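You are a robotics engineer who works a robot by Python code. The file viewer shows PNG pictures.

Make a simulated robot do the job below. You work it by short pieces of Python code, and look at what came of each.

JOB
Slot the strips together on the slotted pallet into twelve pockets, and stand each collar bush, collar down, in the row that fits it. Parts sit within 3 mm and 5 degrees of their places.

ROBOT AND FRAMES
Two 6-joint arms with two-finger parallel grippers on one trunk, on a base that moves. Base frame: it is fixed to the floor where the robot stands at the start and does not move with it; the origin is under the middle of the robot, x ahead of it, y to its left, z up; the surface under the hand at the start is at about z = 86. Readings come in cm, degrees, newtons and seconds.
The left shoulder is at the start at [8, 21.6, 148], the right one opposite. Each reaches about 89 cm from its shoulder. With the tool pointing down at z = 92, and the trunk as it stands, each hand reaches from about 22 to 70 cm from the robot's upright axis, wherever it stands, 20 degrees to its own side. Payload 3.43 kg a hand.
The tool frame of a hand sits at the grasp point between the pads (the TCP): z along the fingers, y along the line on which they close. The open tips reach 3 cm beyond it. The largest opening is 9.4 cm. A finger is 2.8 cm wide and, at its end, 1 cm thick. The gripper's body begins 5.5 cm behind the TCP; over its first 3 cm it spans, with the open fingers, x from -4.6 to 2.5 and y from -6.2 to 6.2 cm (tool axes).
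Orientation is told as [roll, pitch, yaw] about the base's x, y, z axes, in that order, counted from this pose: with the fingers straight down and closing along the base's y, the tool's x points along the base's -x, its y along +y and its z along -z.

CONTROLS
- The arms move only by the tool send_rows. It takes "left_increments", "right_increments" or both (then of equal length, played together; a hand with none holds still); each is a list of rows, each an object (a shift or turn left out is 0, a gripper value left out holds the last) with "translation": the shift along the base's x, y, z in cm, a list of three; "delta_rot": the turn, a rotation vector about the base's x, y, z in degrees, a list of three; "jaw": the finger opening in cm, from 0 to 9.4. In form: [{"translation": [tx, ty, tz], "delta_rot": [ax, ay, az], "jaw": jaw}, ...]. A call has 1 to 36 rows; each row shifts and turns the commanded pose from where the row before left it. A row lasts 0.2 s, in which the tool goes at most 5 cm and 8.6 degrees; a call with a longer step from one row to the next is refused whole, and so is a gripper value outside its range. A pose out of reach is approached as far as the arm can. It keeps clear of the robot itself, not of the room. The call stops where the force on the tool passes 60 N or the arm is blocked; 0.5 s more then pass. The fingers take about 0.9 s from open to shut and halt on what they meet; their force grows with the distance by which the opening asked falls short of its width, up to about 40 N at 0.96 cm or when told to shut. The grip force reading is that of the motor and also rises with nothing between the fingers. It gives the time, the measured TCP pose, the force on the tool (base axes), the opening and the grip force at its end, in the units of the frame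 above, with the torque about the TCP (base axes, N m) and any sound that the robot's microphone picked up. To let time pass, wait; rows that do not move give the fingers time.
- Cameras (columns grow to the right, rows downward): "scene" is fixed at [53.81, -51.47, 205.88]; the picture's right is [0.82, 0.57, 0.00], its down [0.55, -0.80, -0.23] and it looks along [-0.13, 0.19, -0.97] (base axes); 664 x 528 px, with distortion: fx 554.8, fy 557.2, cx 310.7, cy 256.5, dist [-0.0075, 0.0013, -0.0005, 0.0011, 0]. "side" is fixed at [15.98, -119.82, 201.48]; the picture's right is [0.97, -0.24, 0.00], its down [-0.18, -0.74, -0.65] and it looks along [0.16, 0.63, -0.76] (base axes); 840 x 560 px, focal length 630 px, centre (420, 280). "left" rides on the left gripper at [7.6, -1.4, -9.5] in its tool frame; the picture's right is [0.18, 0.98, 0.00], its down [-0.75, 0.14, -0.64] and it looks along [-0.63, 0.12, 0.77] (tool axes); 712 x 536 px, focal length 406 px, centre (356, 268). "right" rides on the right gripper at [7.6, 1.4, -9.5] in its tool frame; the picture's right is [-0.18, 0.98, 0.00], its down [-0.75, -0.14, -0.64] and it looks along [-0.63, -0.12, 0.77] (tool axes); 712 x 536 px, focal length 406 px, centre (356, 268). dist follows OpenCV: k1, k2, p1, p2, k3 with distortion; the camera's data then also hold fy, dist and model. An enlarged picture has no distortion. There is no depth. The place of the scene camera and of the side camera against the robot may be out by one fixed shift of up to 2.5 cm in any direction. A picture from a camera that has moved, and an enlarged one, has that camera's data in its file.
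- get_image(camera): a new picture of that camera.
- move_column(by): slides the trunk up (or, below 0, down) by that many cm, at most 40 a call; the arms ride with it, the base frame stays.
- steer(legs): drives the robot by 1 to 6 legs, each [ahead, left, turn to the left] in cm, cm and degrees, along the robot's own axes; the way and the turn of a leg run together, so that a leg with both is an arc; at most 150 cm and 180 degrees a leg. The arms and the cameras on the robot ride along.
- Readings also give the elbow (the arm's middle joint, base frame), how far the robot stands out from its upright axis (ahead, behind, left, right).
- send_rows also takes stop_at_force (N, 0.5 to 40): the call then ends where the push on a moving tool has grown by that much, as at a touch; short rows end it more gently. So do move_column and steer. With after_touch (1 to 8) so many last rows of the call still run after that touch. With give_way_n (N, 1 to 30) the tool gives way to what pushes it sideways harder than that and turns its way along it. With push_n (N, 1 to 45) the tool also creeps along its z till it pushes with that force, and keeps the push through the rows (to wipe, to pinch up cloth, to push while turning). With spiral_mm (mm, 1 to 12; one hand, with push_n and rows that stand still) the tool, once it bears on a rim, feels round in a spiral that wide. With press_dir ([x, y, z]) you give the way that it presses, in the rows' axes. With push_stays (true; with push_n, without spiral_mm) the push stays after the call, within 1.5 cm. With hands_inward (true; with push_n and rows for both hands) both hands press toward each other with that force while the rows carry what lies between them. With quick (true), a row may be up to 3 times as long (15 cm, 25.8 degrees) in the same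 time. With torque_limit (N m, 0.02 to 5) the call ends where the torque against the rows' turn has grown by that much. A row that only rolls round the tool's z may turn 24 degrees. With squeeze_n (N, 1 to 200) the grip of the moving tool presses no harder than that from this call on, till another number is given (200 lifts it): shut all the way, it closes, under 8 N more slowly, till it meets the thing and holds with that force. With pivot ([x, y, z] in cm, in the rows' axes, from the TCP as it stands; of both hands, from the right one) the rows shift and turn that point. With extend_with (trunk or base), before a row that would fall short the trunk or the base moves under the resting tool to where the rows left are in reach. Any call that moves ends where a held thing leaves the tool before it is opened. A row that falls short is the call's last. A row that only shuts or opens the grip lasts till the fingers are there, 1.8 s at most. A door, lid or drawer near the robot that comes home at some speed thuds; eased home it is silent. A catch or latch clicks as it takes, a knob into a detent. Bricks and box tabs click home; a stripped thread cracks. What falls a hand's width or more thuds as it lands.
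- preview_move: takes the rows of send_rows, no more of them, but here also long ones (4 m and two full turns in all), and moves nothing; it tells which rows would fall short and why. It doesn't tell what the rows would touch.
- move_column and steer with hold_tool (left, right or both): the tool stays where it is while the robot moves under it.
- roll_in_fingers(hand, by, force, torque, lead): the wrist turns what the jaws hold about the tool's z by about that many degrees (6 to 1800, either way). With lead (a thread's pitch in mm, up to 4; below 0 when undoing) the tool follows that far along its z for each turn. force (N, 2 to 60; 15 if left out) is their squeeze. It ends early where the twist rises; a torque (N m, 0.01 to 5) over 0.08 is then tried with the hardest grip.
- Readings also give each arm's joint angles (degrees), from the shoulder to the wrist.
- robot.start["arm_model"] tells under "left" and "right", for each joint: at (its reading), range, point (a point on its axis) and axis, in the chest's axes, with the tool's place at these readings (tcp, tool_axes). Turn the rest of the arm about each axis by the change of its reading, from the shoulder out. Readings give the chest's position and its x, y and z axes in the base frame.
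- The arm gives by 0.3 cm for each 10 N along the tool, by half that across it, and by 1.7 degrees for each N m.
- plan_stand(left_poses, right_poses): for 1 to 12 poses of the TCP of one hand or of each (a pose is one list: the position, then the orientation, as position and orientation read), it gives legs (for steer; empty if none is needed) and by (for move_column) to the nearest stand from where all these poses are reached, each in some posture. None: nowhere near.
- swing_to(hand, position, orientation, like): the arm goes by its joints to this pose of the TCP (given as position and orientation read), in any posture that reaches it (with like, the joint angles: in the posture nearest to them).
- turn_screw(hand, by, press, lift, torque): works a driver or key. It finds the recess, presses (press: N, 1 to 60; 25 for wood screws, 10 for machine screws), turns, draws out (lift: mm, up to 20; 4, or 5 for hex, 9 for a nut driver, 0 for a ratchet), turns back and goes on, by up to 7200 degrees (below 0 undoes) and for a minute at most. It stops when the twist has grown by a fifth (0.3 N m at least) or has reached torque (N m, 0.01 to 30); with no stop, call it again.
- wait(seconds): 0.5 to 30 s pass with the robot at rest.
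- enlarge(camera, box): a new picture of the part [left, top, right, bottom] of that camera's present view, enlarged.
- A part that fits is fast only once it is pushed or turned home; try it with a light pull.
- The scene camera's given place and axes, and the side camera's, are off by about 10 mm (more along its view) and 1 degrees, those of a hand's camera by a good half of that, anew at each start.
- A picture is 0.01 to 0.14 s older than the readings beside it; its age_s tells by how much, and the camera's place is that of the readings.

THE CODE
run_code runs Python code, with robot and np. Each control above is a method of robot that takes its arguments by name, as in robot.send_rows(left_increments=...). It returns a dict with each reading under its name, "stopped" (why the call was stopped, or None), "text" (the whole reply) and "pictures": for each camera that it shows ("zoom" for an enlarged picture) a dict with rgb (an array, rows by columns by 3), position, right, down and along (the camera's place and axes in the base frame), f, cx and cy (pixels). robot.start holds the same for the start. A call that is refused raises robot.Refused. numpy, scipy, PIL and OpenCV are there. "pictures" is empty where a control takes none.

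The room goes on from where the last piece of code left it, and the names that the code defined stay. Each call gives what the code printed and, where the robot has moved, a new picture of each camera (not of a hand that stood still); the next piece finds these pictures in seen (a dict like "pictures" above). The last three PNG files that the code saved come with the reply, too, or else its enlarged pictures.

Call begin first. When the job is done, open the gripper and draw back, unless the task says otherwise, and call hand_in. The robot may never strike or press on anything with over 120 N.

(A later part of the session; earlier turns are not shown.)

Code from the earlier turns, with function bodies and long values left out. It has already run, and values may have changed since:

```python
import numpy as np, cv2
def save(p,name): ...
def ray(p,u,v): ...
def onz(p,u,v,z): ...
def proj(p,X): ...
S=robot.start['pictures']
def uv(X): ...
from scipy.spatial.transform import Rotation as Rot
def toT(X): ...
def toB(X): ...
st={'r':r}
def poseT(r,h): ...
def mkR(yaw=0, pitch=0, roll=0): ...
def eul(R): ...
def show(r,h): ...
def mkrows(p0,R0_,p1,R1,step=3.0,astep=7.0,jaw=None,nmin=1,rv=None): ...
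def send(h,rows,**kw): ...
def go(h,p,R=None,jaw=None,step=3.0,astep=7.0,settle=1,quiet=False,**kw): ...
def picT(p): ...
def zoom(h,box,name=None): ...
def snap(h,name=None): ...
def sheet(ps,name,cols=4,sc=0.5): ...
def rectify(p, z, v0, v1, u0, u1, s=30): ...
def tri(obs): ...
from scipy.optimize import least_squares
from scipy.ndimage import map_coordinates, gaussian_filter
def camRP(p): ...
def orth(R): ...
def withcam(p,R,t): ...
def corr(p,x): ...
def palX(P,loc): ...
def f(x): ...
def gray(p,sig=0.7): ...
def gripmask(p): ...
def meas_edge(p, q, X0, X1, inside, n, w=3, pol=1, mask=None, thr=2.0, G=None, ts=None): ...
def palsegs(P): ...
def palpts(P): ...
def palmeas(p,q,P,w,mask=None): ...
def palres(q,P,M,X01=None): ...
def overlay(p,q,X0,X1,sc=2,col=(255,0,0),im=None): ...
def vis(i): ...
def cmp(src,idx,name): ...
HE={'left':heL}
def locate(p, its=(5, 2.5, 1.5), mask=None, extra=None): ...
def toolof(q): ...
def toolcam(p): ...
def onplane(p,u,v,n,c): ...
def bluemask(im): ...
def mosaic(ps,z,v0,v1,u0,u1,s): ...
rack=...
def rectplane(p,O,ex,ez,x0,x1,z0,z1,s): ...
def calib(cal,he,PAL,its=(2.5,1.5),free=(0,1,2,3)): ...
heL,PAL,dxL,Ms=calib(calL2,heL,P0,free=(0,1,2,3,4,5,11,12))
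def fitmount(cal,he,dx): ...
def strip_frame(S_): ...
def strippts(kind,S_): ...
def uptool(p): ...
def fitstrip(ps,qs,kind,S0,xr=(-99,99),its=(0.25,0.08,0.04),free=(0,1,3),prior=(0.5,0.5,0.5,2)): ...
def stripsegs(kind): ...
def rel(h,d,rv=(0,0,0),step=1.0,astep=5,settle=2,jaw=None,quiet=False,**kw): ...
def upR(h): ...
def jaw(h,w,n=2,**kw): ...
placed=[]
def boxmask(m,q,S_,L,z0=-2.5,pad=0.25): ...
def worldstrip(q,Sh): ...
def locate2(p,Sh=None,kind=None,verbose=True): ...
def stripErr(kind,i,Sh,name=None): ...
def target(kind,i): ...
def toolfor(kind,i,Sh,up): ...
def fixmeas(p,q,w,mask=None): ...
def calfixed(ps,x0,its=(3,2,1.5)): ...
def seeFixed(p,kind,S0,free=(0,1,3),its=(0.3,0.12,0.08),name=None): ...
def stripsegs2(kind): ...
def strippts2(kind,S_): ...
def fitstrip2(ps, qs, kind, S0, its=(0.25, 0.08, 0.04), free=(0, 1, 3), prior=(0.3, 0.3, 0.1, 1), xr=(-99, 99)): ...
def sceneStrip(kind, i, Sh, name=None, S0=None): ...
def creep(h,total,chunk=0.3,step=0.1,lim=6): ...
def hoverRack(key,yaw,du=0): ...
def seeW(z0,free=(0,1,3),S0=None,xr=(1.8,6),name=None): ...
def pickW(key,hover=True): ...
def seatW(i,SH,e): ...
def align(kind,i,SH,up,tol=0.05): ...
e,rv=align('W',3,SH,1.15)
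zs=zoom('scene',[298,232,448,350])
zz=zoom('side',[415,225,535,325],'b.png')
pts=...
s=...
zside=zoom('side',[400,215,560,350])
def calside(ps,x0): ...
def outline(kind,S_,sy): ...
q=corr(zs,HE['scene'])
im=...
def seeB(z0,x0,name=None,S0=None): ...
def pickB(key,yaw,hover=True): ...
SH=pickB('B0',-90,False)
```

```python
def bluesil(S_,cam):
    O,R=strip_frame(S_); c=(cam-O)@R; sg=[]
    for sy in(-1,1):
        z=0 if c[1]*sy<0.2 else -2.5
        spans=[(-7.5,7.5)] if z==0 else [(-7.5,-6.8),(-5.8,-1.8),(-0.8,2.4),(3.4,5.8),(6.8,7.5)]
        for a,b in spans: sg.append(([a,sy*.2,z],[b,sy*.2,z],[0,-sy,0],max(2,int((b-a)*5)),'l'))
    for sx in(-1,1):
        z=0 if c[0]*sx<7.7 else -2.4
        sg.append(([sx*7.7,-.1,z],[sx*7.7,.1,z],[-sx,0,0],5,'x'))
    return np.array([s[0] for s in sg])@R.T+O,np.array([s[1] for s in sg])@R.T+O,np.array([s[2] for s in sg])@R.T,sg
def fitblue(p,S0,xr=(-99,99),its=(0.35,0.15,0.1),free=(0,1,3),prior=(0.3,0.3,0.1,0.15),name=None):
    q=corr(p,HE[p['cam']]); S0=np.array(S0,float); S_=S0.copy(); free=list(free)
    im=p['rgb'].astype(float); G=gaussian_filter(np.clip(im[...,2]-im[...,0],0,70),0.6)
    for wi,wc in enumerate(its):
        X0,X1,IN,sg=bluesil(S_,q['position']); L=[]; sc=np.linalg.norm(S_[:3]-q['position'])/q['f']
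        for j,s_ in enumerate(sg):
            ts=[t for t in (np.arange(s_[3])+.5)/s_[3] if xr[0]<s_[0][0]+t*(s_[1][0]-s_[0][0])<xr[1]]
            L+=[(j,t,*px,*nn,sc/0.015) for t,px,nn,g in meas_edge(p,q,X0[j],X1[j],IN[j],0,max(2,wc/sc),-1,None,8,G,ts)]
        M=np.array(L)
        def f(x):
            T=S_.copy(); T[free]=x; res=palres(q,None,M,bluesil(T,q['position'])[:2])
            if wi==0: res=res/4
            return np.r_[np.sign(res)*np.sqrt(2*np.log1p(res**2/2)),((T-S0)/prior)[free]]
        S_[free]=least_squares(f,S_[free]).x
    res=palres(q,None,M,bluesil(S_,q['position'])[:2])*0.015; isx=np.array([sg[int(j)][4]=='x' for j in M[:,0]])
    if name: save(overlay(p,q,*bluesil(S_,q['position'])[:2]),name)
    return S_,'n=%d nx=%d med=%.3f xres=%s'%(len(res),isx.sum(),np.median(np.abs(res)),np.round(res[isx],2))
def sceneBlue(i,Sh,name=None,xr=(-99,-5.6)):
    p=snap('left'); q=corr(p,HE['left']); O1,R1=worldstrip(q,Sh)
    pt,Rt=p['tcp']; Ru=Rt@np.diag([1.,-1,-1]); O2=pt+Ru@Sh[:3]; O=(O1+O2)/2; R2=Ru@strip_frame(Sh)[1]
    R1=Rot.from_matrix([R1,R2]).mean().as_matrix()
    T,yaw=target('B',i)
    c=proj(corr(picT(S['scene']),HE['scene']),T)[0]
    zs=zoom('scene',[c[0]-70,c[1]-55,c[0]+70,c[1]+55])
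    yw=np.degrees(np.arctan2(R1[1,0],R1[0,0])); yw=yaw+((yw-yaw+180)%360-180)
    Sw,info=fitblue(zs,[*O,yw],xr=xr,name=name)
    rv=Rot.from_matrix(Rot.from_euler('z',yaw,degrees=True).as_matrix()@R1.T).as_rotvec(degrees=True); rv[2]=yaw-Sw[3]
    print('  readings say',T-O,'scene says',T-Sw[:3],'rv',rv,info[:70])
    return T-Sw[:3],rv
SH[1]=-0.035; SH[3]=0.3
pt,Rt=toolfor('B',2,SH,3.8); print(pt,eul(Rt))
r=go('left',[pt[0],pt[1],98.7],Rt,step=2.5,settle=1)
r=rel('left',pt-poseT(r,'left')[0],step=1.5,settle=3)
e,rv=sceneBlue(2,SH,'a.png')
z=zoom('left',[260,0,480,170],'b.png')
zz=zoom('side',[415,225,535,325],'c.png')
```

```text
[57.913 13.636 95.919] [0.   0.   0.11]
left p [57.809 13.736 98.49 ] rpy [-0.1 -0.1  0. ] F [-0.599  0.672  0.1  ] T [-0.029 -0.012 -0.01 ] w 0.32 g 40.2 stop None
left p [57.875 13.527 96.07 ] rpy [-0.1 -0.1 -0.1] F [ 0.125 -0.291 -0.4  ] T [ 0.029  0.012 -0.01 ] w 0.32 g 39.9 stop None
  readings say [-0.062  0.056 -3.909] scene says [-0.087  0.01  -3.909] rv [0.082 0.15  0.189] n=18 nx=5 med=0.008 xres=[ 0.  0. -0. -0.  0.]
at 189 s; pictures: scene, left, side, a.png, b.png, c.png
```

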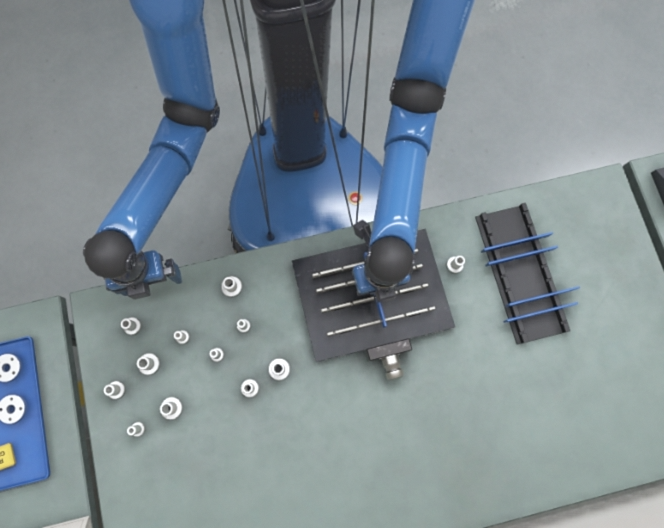

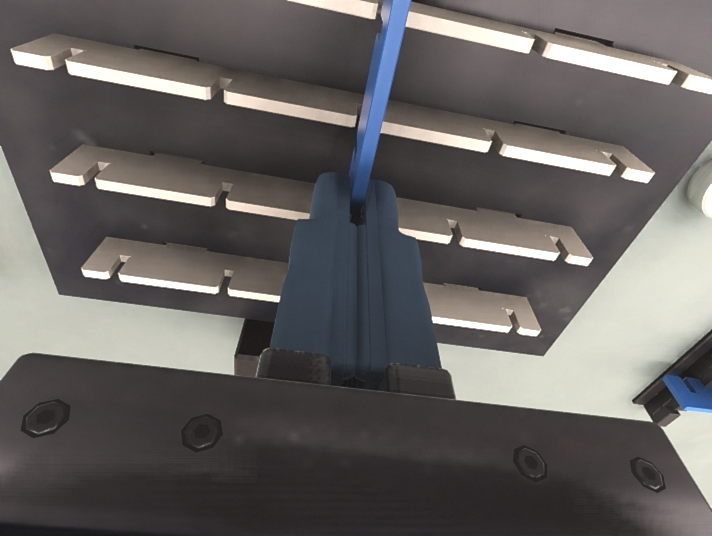

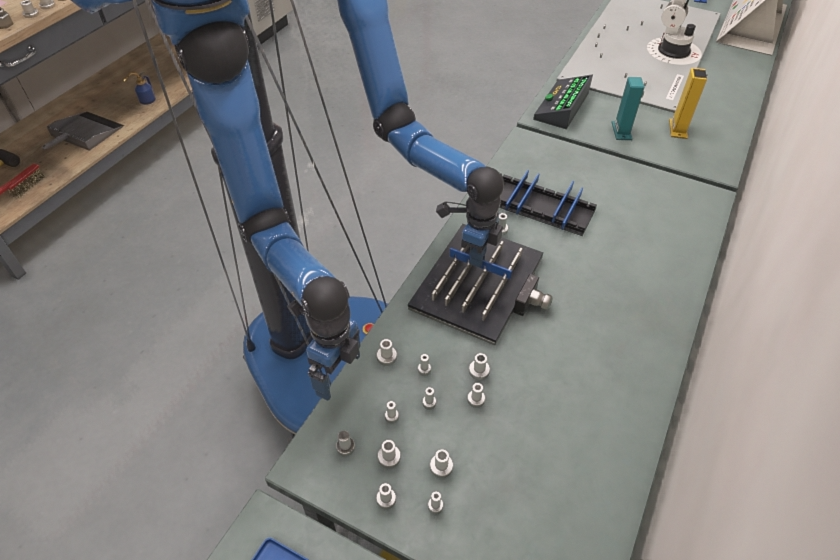

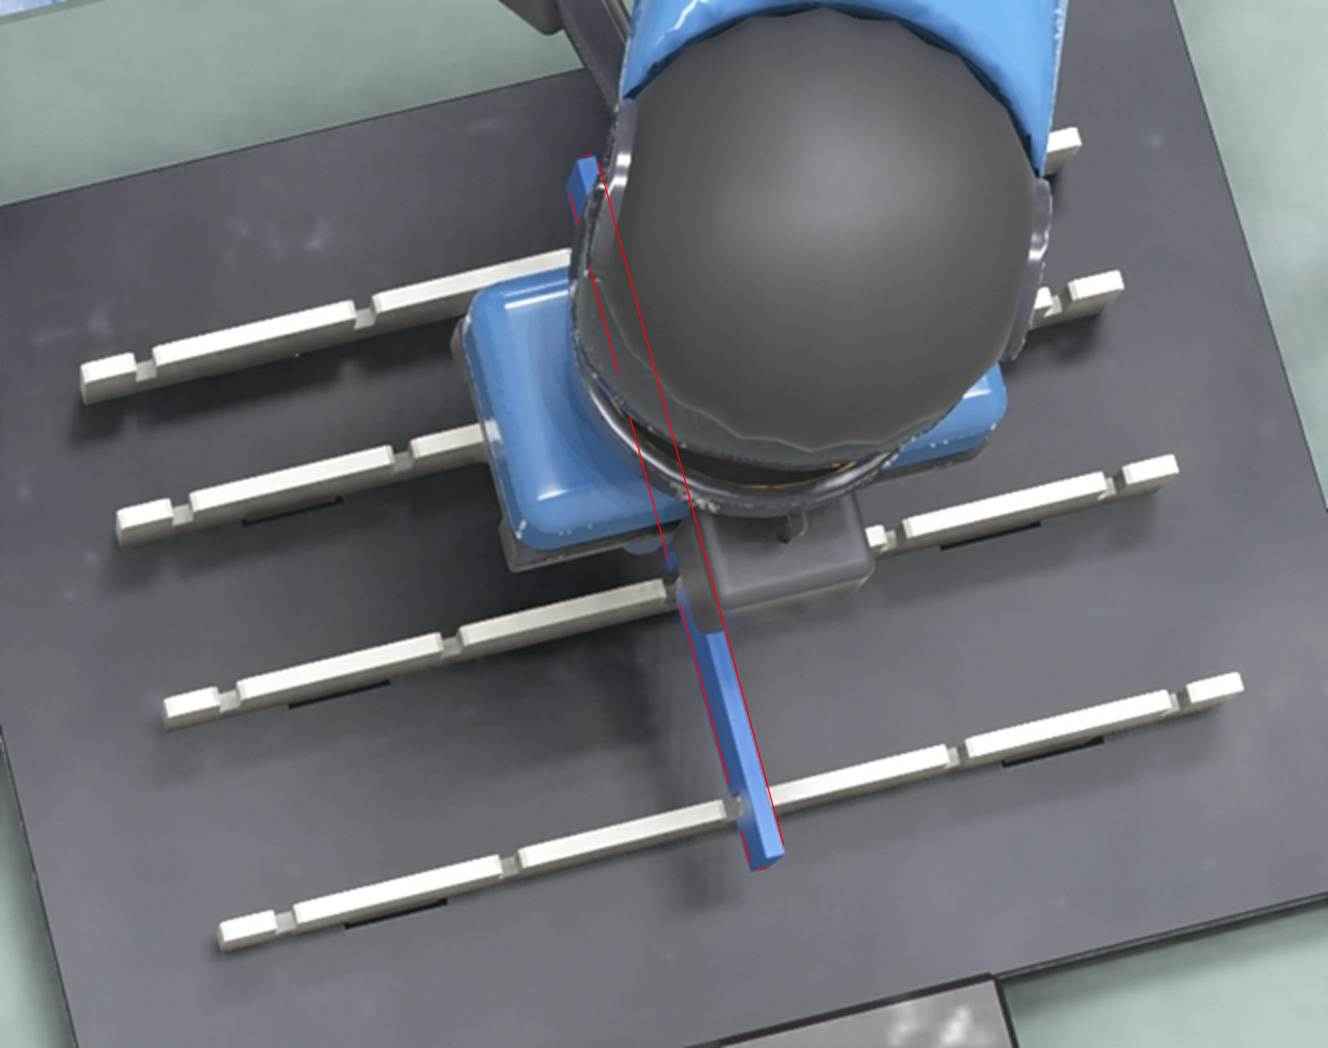

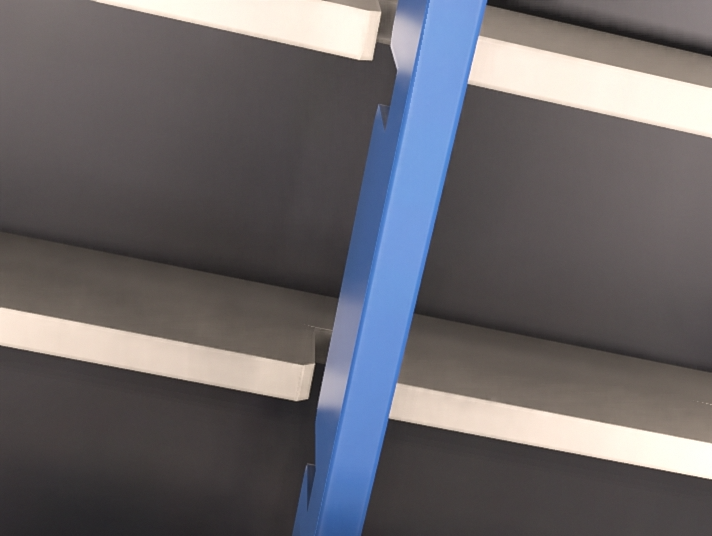

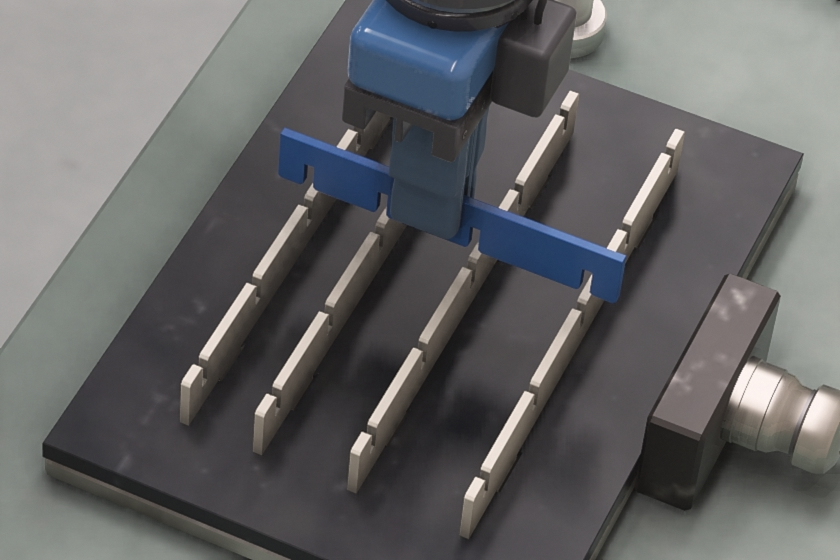

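```python
def trimB(i,SH,e,rv,up=2.8,tol=0.05,bias=np.array([-0.02,0,0])):
    for it in range(5):
        e=e+bias
        rvv=np.where(np.abs(rv)>np.array([.35,.35,.15]),rv*np.array([.5,.5,.8]),0)
        r=rel('left',e+[0,0,up] if it==0 else [e[0]*.8,e[1]*.8,0],rvv,step=0.4,settle=3,stop_at_force=6)
        assert not r['stopped']
        e,rv=sceneBlue(i,SH,'a.png',xr=(-99,-3.6))
        if np.abs((e+bias)[:2]).max()<tol and abs(rv[2])<0.25: break
    return e,rv
e,rv=trimB(2,SH,e,rv)
assert np.abs(e[:2]).max()<0.1
r=creep('left',-e[2]+0.5,chunk=0.5,lim=6)
e,rv=sceneBlue(2,SH,'a.png',xr=(-99,-3.6))
zz=zoom('side',[415,225,535,325],'c.png')
```

```text
left p [57.825 13.643 94.92 ] rpy [-0.1 -0.1 -0.1] F [ 0.73   0.383 -0.4  ] T [-0.019  0.037  0.02 ] w 0.32 g 40.5 stop None
  readings say [ 0.106 -0.031 -2.783] scene says [ 0.116 -0.051 -2.783] rv [0.118 0.113 0.149] n=38 nx=5 med=0.011 xres=[-0.01  0.    0.    0.    0.  ]
left p [57.881 13.52  94.97 ] rpy [-0.1 -0.1  0. ] F [ 0.133 -0.149 -0.5  ] T [-0.007 -0.007  0.03 ] w 0.32 g 39.6 stop None
  readings say [-0.005  0.084 -2.886] scene says [ 0.017 -0.011 -2.886] rv [0.101 0.134 0.136] n=38 nx=5 med=0.011 xres=[ 0.    0.   -0.01  0.    0.  ]
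left p [57.819 13.545 94.46 ] rpy [-0.1 -0.1 -0.1] F [ 0.458 -0.664 -0.6  ] T [-0.014  0.001 -0.02 ] w 0.32 g 40.1 stop None
left p [58.149 13.625 94.09 ] rpy [-0.1 -0.1  0. ] F [-0.008 -0.141  0.2  ] T [-0.021  0.008 -0.02 ] w 0.32 g 39.9 stop None
left p [58.121 13.626 93.51 ] rpy [-0.1  0.   0. ] F [-0.897  0.406  0.1  ] T [ 0.007 -0.007  0.04 ] w 0.32 g 40.4 stop None
left p [57.904 13.554 92.98 ] rpy [-0.1  0.  -0.1] F [ 0.2   -0.224  0.1  ] T [ 0.013 -0.015 -0.01 ] w 0.32 g 40.1 stop None
left p [58.074 13.544 92.4  ] rpy [-0.1  0.   0. ] F [-1.487  0.015 -0.5  ] T [-0.042  0.002  0.   ] w 0.32 g 39.8 stop None
left p [57.969 13.451 92.36 ] rpy [-0.1  0.   0. ] F [0.091 0.349 0.6  ] T [ 0.023  0.034 -0.01 ] w 0.32 g 40.5 stop stopped in row 6 (left hand): the force on the tool changed by as much as was asked; the commanded pose now lies on the row's line, as far along as the tool got
  readings say [-0.076  0.053 -0.204] scene says [ 0.084  0.005 -0.204] rv [0.07  0.031 0.076] n=37 nx=5 med=0.010 xres=[ 0.01  0.01 -0.06 -0.06 -0.07]
at 202 s; pictures: scene, left, side, a.png, c.png
```

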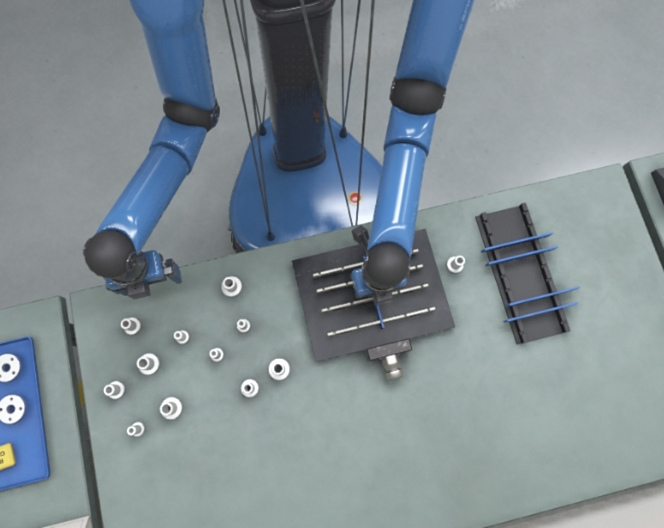

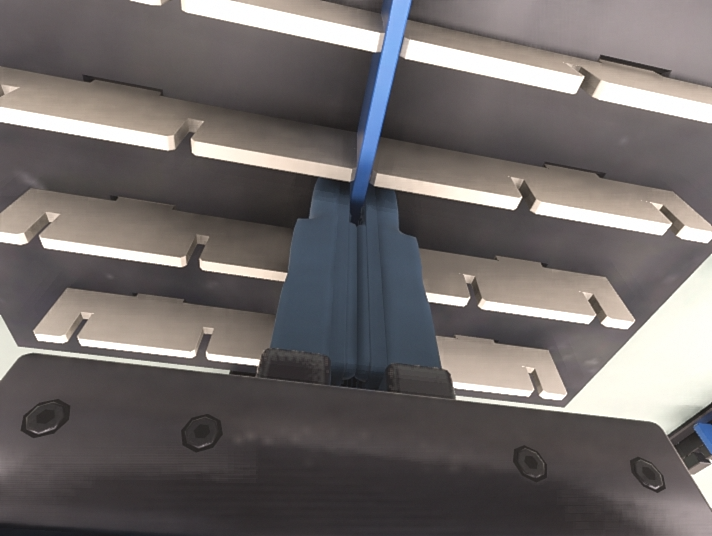

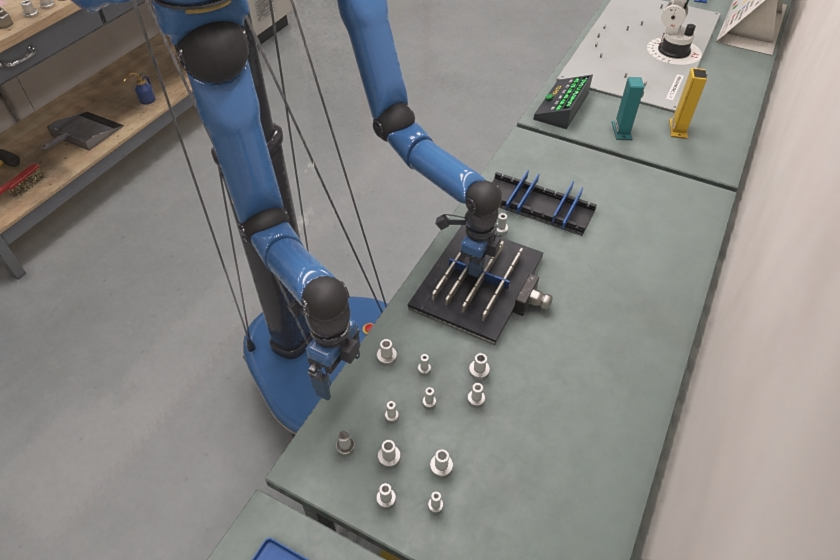

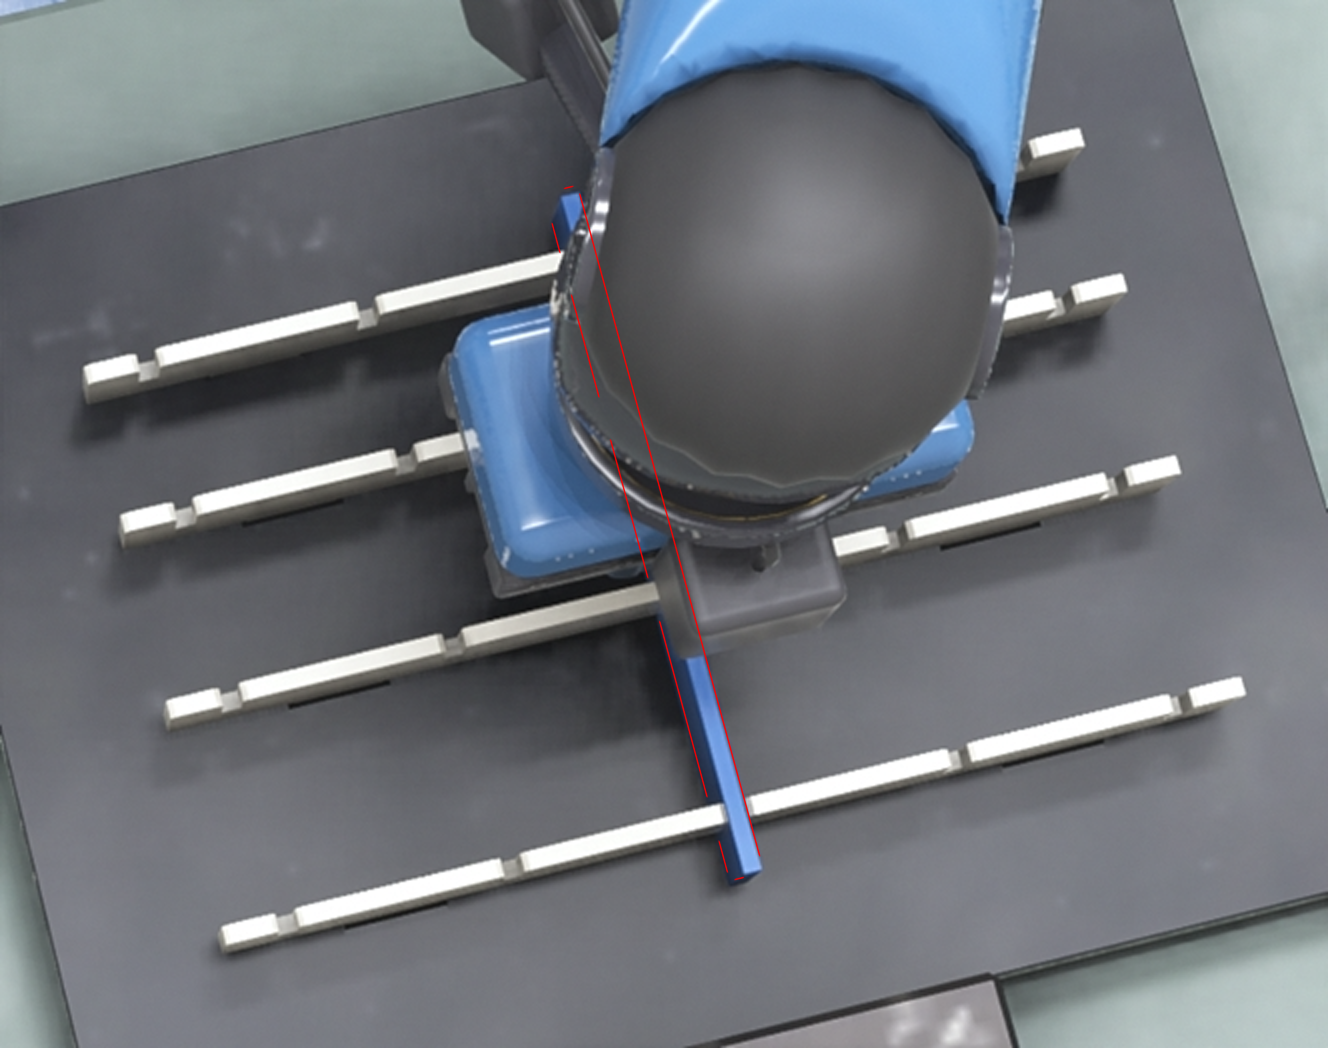

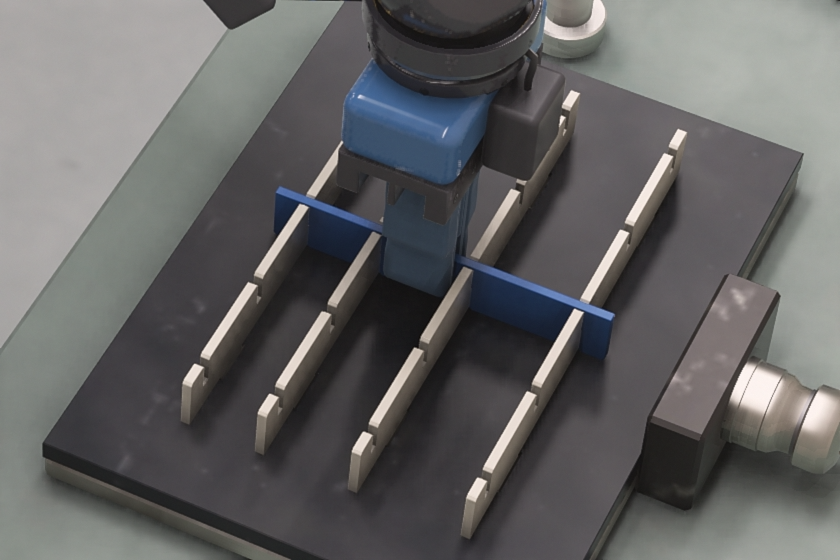

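```python
for k in range(4):
    r=rel('left',[0,0,-0.12],settle=3)
    if r['left_ft_force'][2]>11: break
r=rel('left',[0,0,0.12*(k+1)-0.05],settle=2)
z=zoom('left',[330,0,460,100],'a.png')
r=jaw('left',1.8,2)
r=rel('left',[0,0,3.5],step=1.0,settle=2)
placed.append(('B',np.r_[target('B',2)[0],target('B',2)[1]]))
zz=zoom('side',[445,245,515,300],'c.png')
r=rel('left',[-2,-4,0],step=1.5,settle=2)
z=zoom('left',[400,0,640,180],'b.png')
```

```text
left p [57.969 13.451 92.36 ] rpy [-0.1  0.   0. ] F [-0.092  0.855  3.6  ] T [ 0.026 -0.044 -0.03 ] w 0.32 g 39.5 stop None
left p [57.962 13.444 92.36 ] rpy [-0.1  0.   0. ] F [-0.483  1.444  5.5  ] T [0.03  0.267 0.01 ] w 0.32 g 39.9 stop None
left p [57.976 13.443 92.36 ] rpy [-0.2  0.  -0.1] F [-2.55   0.005  7.5  ] T [-0.002 -0.404  0.02 ] w 0.32 g 40.3 stop None
left p [57.975 13.429 92.36 ] rpy [-0.1  0.   0. ] F [-2.999  0.81  10.3  ] T [ 0.066 -0.57  -0.01 ] w 0.32 g 39.9 stop None
left p [57.961 13.43  92.36 ] rpy [-0.1  0.   0. ] F [-0.988  0.057 -0.3  ] T [ 0.051  0.018 -0.01 ] w 0.32 g 39.8 stop None
left p [58.003 13.428 92.31 ] rpy [-0.1  0.   0. ] F [0.498 0.042 0.8  ] T [ 0.028 -0.002 -0.01 ] w 1.78 g 0.1 stop None
left p [58.035 13.603 95.7  ] rpy [-0.1  0.   0. ] F [-0.448 -0.399  0.3  ] T [-0.022 -0.006 -0.01 ] w 1.78 g 0.0 stop None
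left p [56.075  9.594 95.66 ] rpy [-0.1  0.   0. ] F [ 0.506  0.183 -0.1  ] T [ 0.035 -0.009  0.03 ] w 1.78 g 0.0 stop None
at 211 s; pictures: scene, left, side, a.png, c.png, b.png
```

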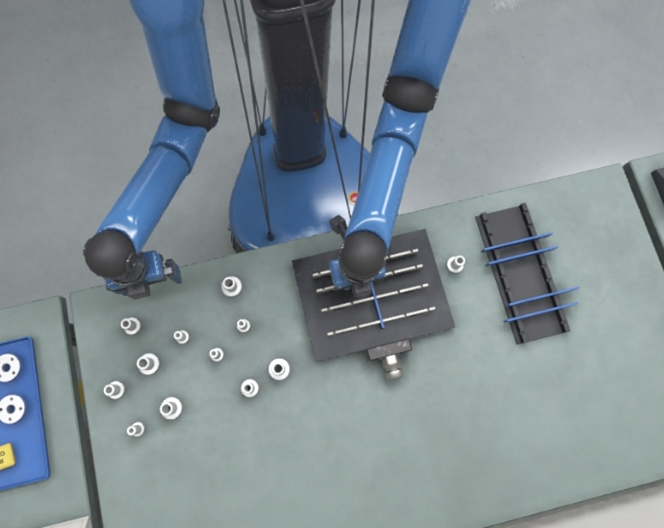

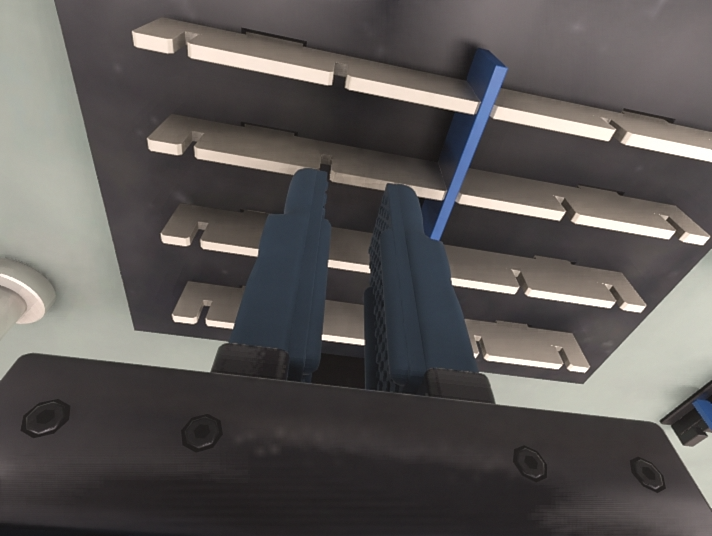

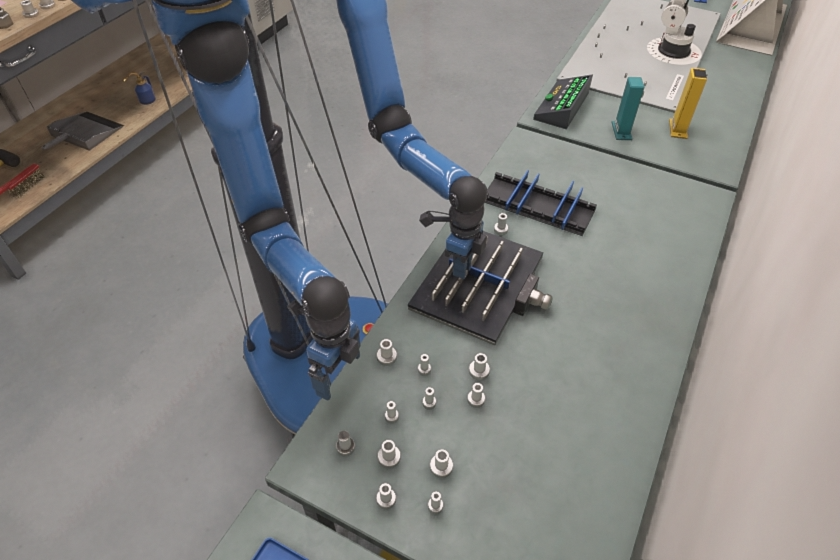

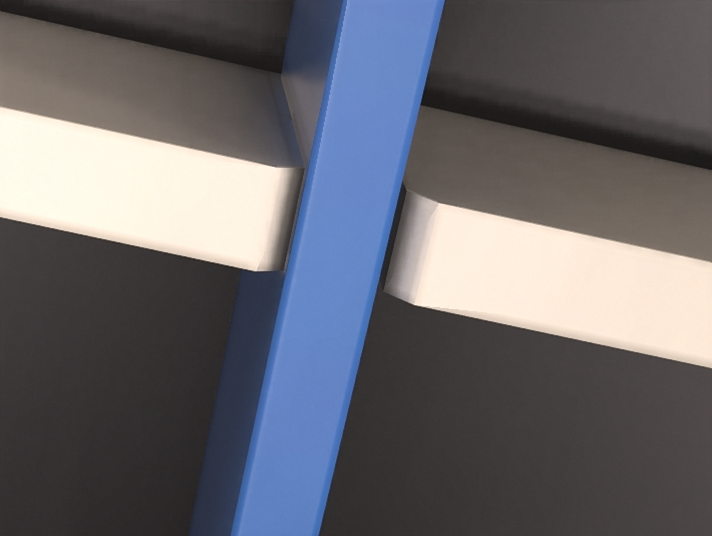

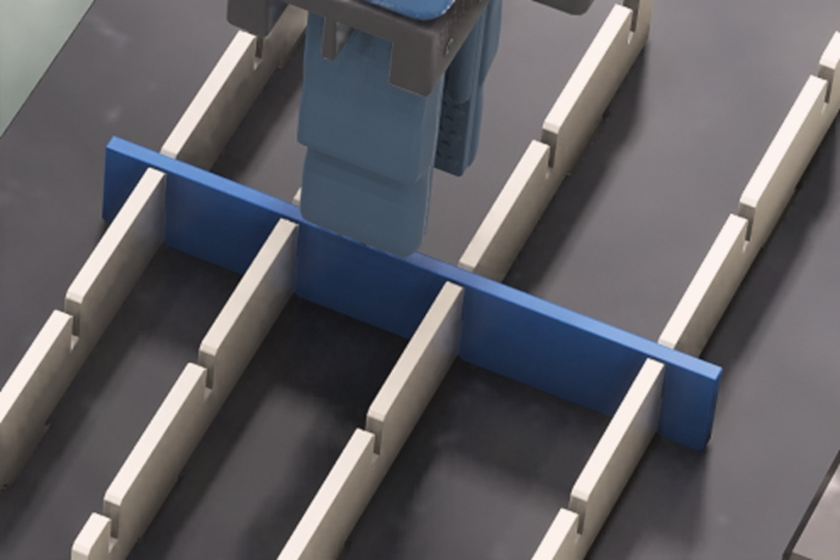

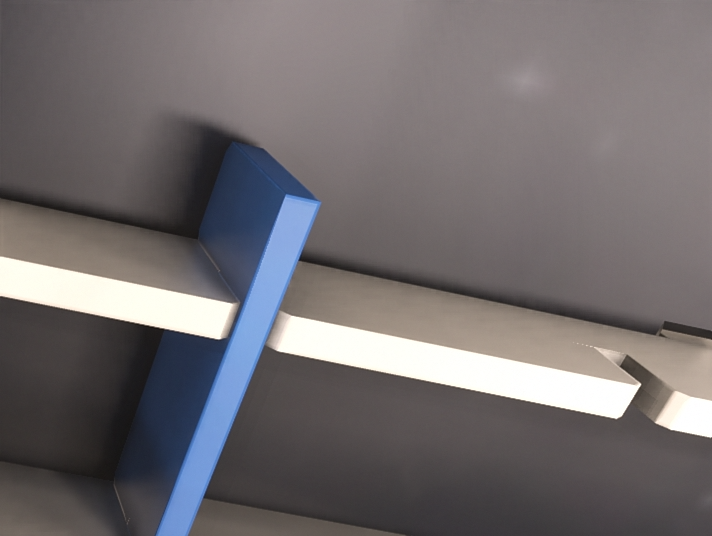

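```python
def bringB(key,yaw,i):
    SH=pickB(key,yaw); SH[1]=-0.035; SH[3]=0.3
    pt,Rt=toolfor('B',i,SH,3.8)
    r=go('left',[pt[0],pt[1],98.7],Rt,step=2.5,settle=1)
    r=rel('left',pt-poseT(r,'left')[0],step=1.5,settle=3)
    e,rv=sceneBlue(i,SH,'a.png',xr=(-99,-3.6))
    assert np.abs(e[:2]).max()<0.5
    e,rv=trimB(i,SH,e,rv,bias=np.zeros(3))
    zoom('side',[415,225,535,325],'c.png')
    return SH,e
def seatB(i,SH,e):
    assert np.abs(e[:2]).max()<0.1
    r=rel('left',[0,0,e[2]-0.4],step=0.1,settle=2,stop_at_force=7)
    e,rv=sceneBlue(i,SH,xr=(-99,-3.6))
    assert e[2]>-0.35
    r=rel('left',[0,0,-0.5],step=0.1,settle=2,stop_at_force=10)
    r=jaw('left',1.8,2)
    r=rel('left',[0,0,3.5],step=1.0,settle=0,quiet=True)
    placed.append(('B',np.r_[target('B',i)[0],target('B',i)[1]]))
SH,e=bringB('B1',90,3)
```

```text
left p [55.395 45.699 95.08 ] rpy [-0.1  0.2 89.8] F [0.464 0.682 0.2  ] T [ 0.009  0.035 -0.04 ] w 1.78 g 0.1 stop None
strip [-0.87  -0.038 -4.641  0.563] n=32 nx=0 med=0.0020 xres=[]
left p [55.227 45.496 91.41 ] rpy [-0.1  0.3 90.3] F [ 0.88   0.516 -0.6  ] T [ 0.014 -0.001  0.   ] w 1.78 g 0.0 stop None
strip [-0.967  0.001 -1.004  0.035] n=26 nx=0 med=0.0012 xres=[]
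left p [55.248 45.488 91.38 ] rpy [-0.1  0.3 90.3] F [-0.281 -1.188 -0.4  ] T [ 0.028 -0.002  0.   ] w 0.29 g 39.8 stop None
left p [55.337 45.674 92.62 ] rpy [-0.1  0.3 90.3] F [-0.299 -0.266  0.   ] T [0.001 0.014 0.02 ] w 0.29 g 40.1 stop None
left p [55.392 45.642 98.51 ] rpy [-0.1  0.3 90.3] F [ 0.058 -0.216 -0.5  ] T [ 0.001  0.014 -0.02 ] w 0.29 g 39.7 stop None
strip [-0.967 -0.092 -1.004  0.581] n=27 nx=0 med=0.0147 xres=[]
left p [57.639 18.662 98.75 ] rpy [ 0.1 -0.1 -0.1] F [ 0.98  -0.198 -0.6  ] T [-0.007  0.007 -0.02 ] w 0.29 g 39.8 stop None
left p [57.694 18.63  95.75 ] rpy [ 0.1 -0.1 -0.1] F [ 0.532 -0.597 -0.2  ] T [0.022 0.006 0.01 ] w 0.29 g 40.2 stop None
  readings say [-0.032  0.021 -3.744] scene says [-0.013 -0.076 -3.744] rv [-0.087  0.152  0.095] n=38 nx=5 med=0.012 xres=[-0.  0.  0.  0. -0.]
left p [57.732 18.557 94.85 ] rpy [ 0.1 -0.1 -0.1] F [ 0.232  0.341 -0.1  ] T [-0.015 -0.013  0.01 ] w 0.29 g 39.7 stop None
  readings say [-0.083  0.031 -2.703] scene says [ 0.004 -0.095 -2.703] rv [-0.037  0.121  0.082] n=38 nx=5 med=0.012 xres=[ 0.    0.   -0.01  0.    0.  ]
left p [57.614 18.585 94.92 ] rpy [ 0.1 -0.1 -0.1] F [-0.688 -0.881  0.3  ] T [ 0.007 -0.007  0.02 ] w 0.29 g 39.8 stop None
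  readings say [ 0.022  0.062 -2.831] scene says [ 0.09   0.007 -2.831] rv [-0.059  0.105  0.075] n=38 nx=5 med=0.013 xres=[ 0.   -0.01  0.    0.    0.  ]
left p [57.81  18.546 94.94 ] rpy [ 0.1 -0.1 -0.1] F [ 0.183 -0.506  0.3  ] T [-0.021  0.008 -0.02 ] w 0.29 g 40.3 stop None
  readings say [-0.12   0.109 -2.779] scene says [-0.013  0.016 -2.779] rv [-0.066  0.123  0.061] n=38 nx=5 med=0.012 xres=[-0.01  0.    0.    0.    0.  ]
at 230 s; pictures: scene, left, side, b.png, a.png, c.png
```

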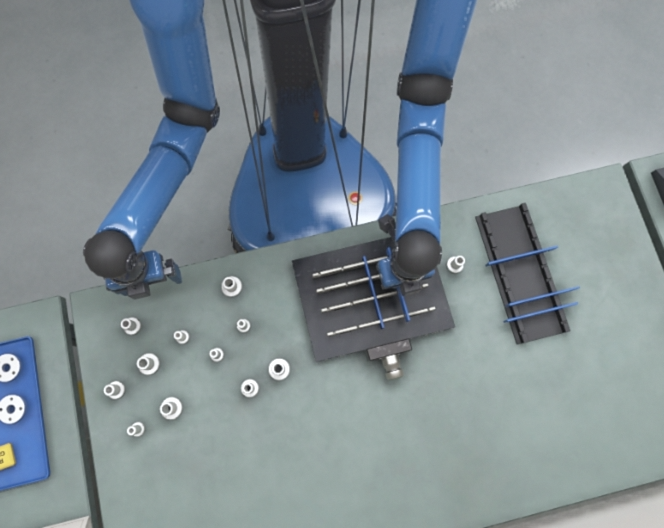

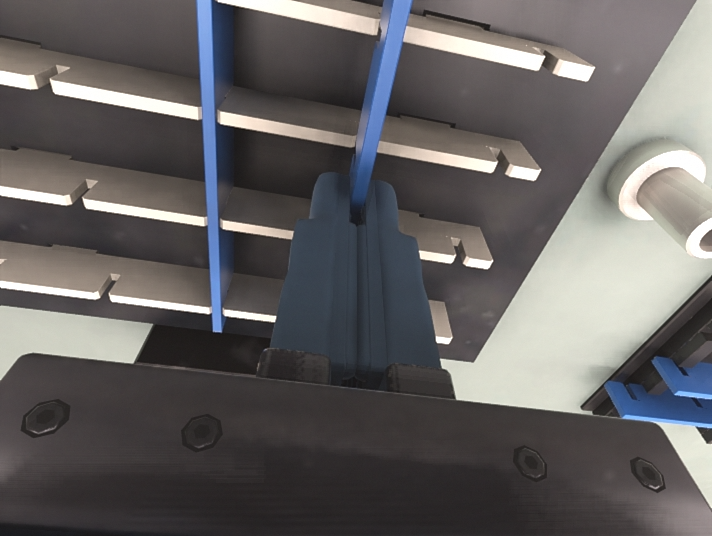

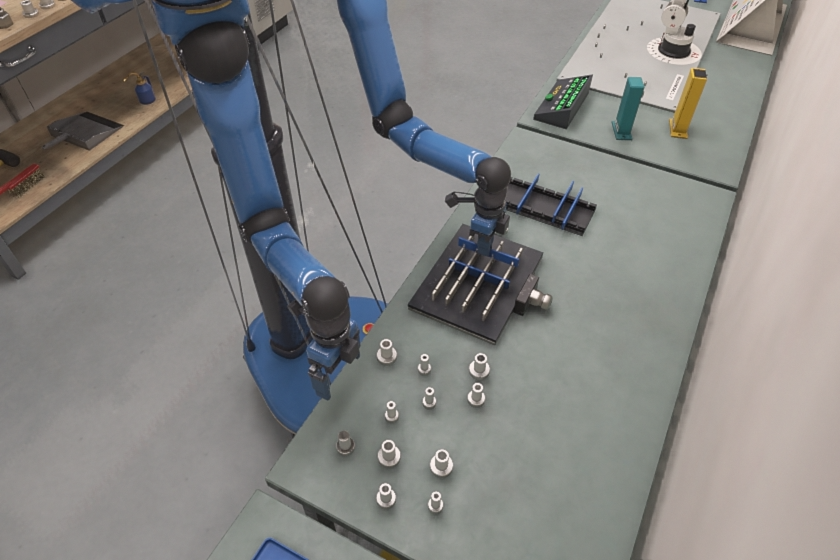

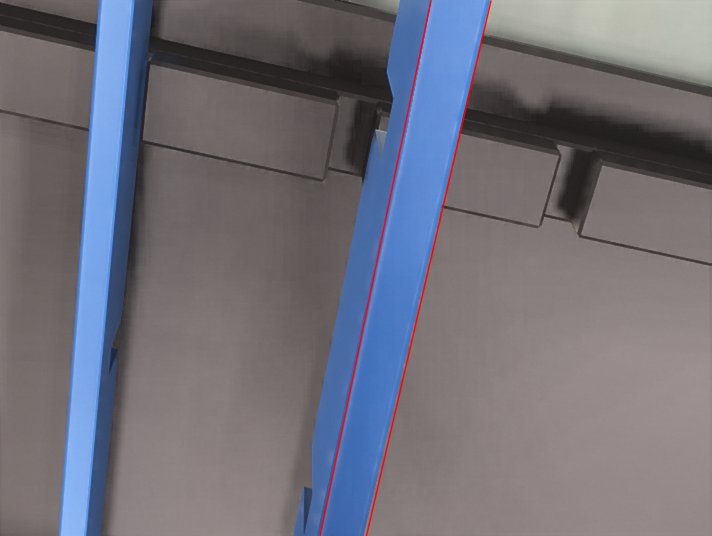

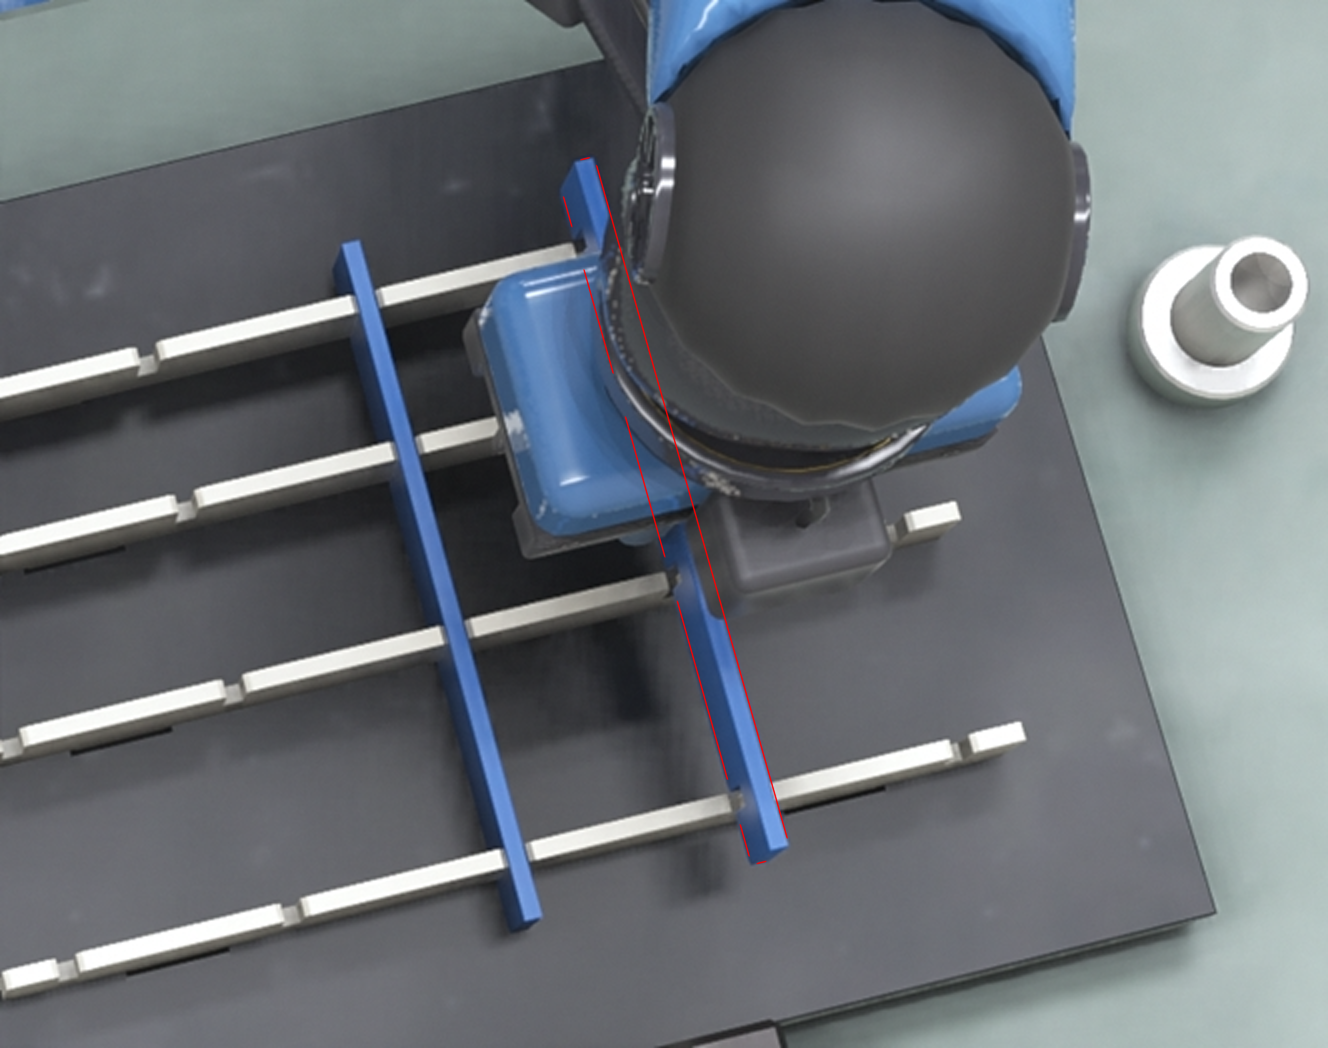

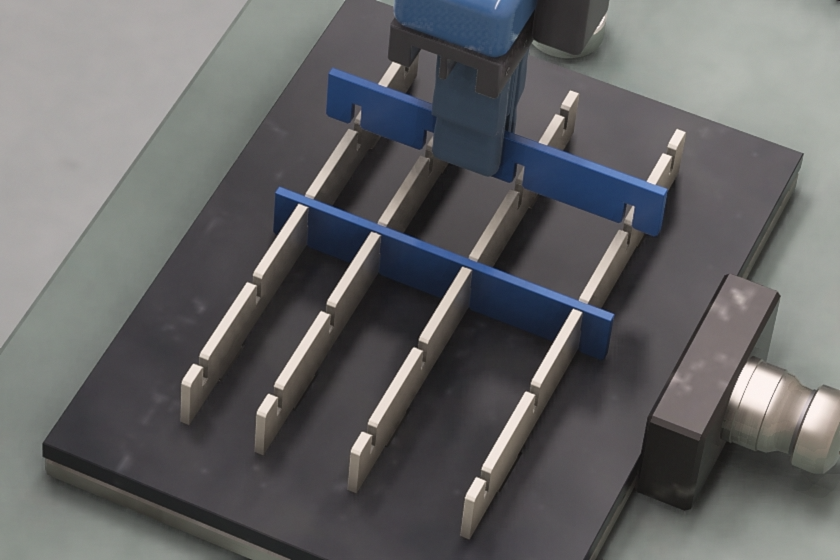

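```python
seatB(3,SH,e)
SH,e=bringB('B2',-90,4)
```

```text
left p [57.68 18.51 92.19] rpy [ 0.2  0.1 -0. ] F [-0.54   0.456  1.9  ] T [ 0.056  0.117 -0.04 ] w 0.29 g 40.0 stop stopped in row 32 (left hand): the force on the tool changed by as much as was asked; the commanded pose now lies on the row's line, as far along as the tool got
  readings say [-0.068  0.052 -0.077] scene says [-0.002 -0.057 -0.077] rv [-0.141 -0.047  0.053] n=23 nx=4 med=0.001 xres=[ 0.  0. -0. -0.]
left p [57.919 18.483 92.14 ] rpy [ 0.3  0.2 -0.1] F [-1.977  0.114  1.5  ] T [ 0.035 -0.009 -0.02 ] w 0.29 g 39.4 stop stopped in row 6 (left hand): the force on the tool changed by as much as was asked; the commanded pose now lies on the row's line, as far along as the tool got
left p [57.948 18.481 92.11 ] rpy [ 0.3  0.2 -0.1] F [0.299 0.266 0.8  ] T [0.016 0.027 0.03 ] w 1.8 g 0.0 stop None
left p [58.549 47.45  95.15 ] rpy [ -0.2  -0.1 -89.7] F [-0.506 -0.183 -0.9  ] T [-0.022 -0.006  0.   ] w 1.8 g 0.0 stop None
strip [-0.908  0.01  -4.652  0.117] n=33 nx=0 med=0.0010 xres=[]
left p [58.49 47.17 91.24] rpy [ -0.2  -0.1 -89.7] F [-0.688 -0.881 -0.8  ] T [-0.007 -0.007  0.   ] w 1.8 g 0.0 stop None
strip [-0.719 -0.051 -0.731  0.123] n=28 nx=0 med=0.0016 xres=[]
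left p [58.504 47.17  91.21 ] rpy [ -0.2  -0.1 -89.7] F [-0.191  0.365 -0.1  ] T [-0.04   0.045 -0.01 ] w 0.29 g 40.1 stop None
left p [58.319 47.272 92.34 ] rpy [ -0.2  -0.1 -89.7] F [ 0.738  0.524 -0.9  ] T [-0.006  0.022  0.01 ] w 0.29 g 39.9 stop None
left p [58.369 47.411 98.24 ] rpy [ -0.2  -0.1 -89.7] F [ 0.391 -0.589 -0.7  ] T [ 0.016  0.027 -0.05 ] w 0.29 g 39.8 stop None
strip [-0.719 -0.02  -0.731  0.162] n=28 nx=0 med=0.0021 xres=[]
left p [57.914 23.54  98.88 ] rpy [0.1 0.3 0. ] F [-0.266  0.299 -1.3  ] T [ 0.02  -0.022  0.   ] w 0.29 g 40.0 stop None
left p [58.026 23.774 95.69 ] rpy [0.1 0.3 0. ] F [ 0.174  0.557 -0.6  ] T [ 0.012 -0.029  0.   ] w 0.29 g 40.2 stop None
  readings say [-0.159 -0.111 -3.807] scene says [ 0.057 -0.082 -3.807] rv [-0.099 -0.261  0.096] n=38 nx=5 med=0.013 xres=[ 0.   -0.01  0.    0.    0.  ]
left p [58.044 23.71  94.73 ] rpy [0.1 0.3 0. ] F [-0.282  0.016  0.2  ] T [0.008 0.021 0.   ] w 0.29 g 40.6 stop None
  readings say [-0.147 -0.097 -2.888] scene says [-0.042 -0.071 -2.888] rv [-0.133 -0.263  0.106] n=38 nx=5 med=0.013 xres=[-0. -0. -0.  0.  0.]
left p [58.108 23.593 94.6  ] rpy [0.1 0.3 0. ] F [-0.333  0.373 -0.6  ] T [ 0.006 -0.022  0.01 ] w 0.29 g 40.2 stop None
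  readings say [-0.218  0.034 -2.86 ] scene says [-0.041  0.028 -2.86 ] rv [-0.081 -0.208  0.103] n=38 nx=5 med=0.014 xres=[-0. -0. -0.  0.  0.]
at 259 s; pictures: scene, left, side, b.png, a.png, c.png
```

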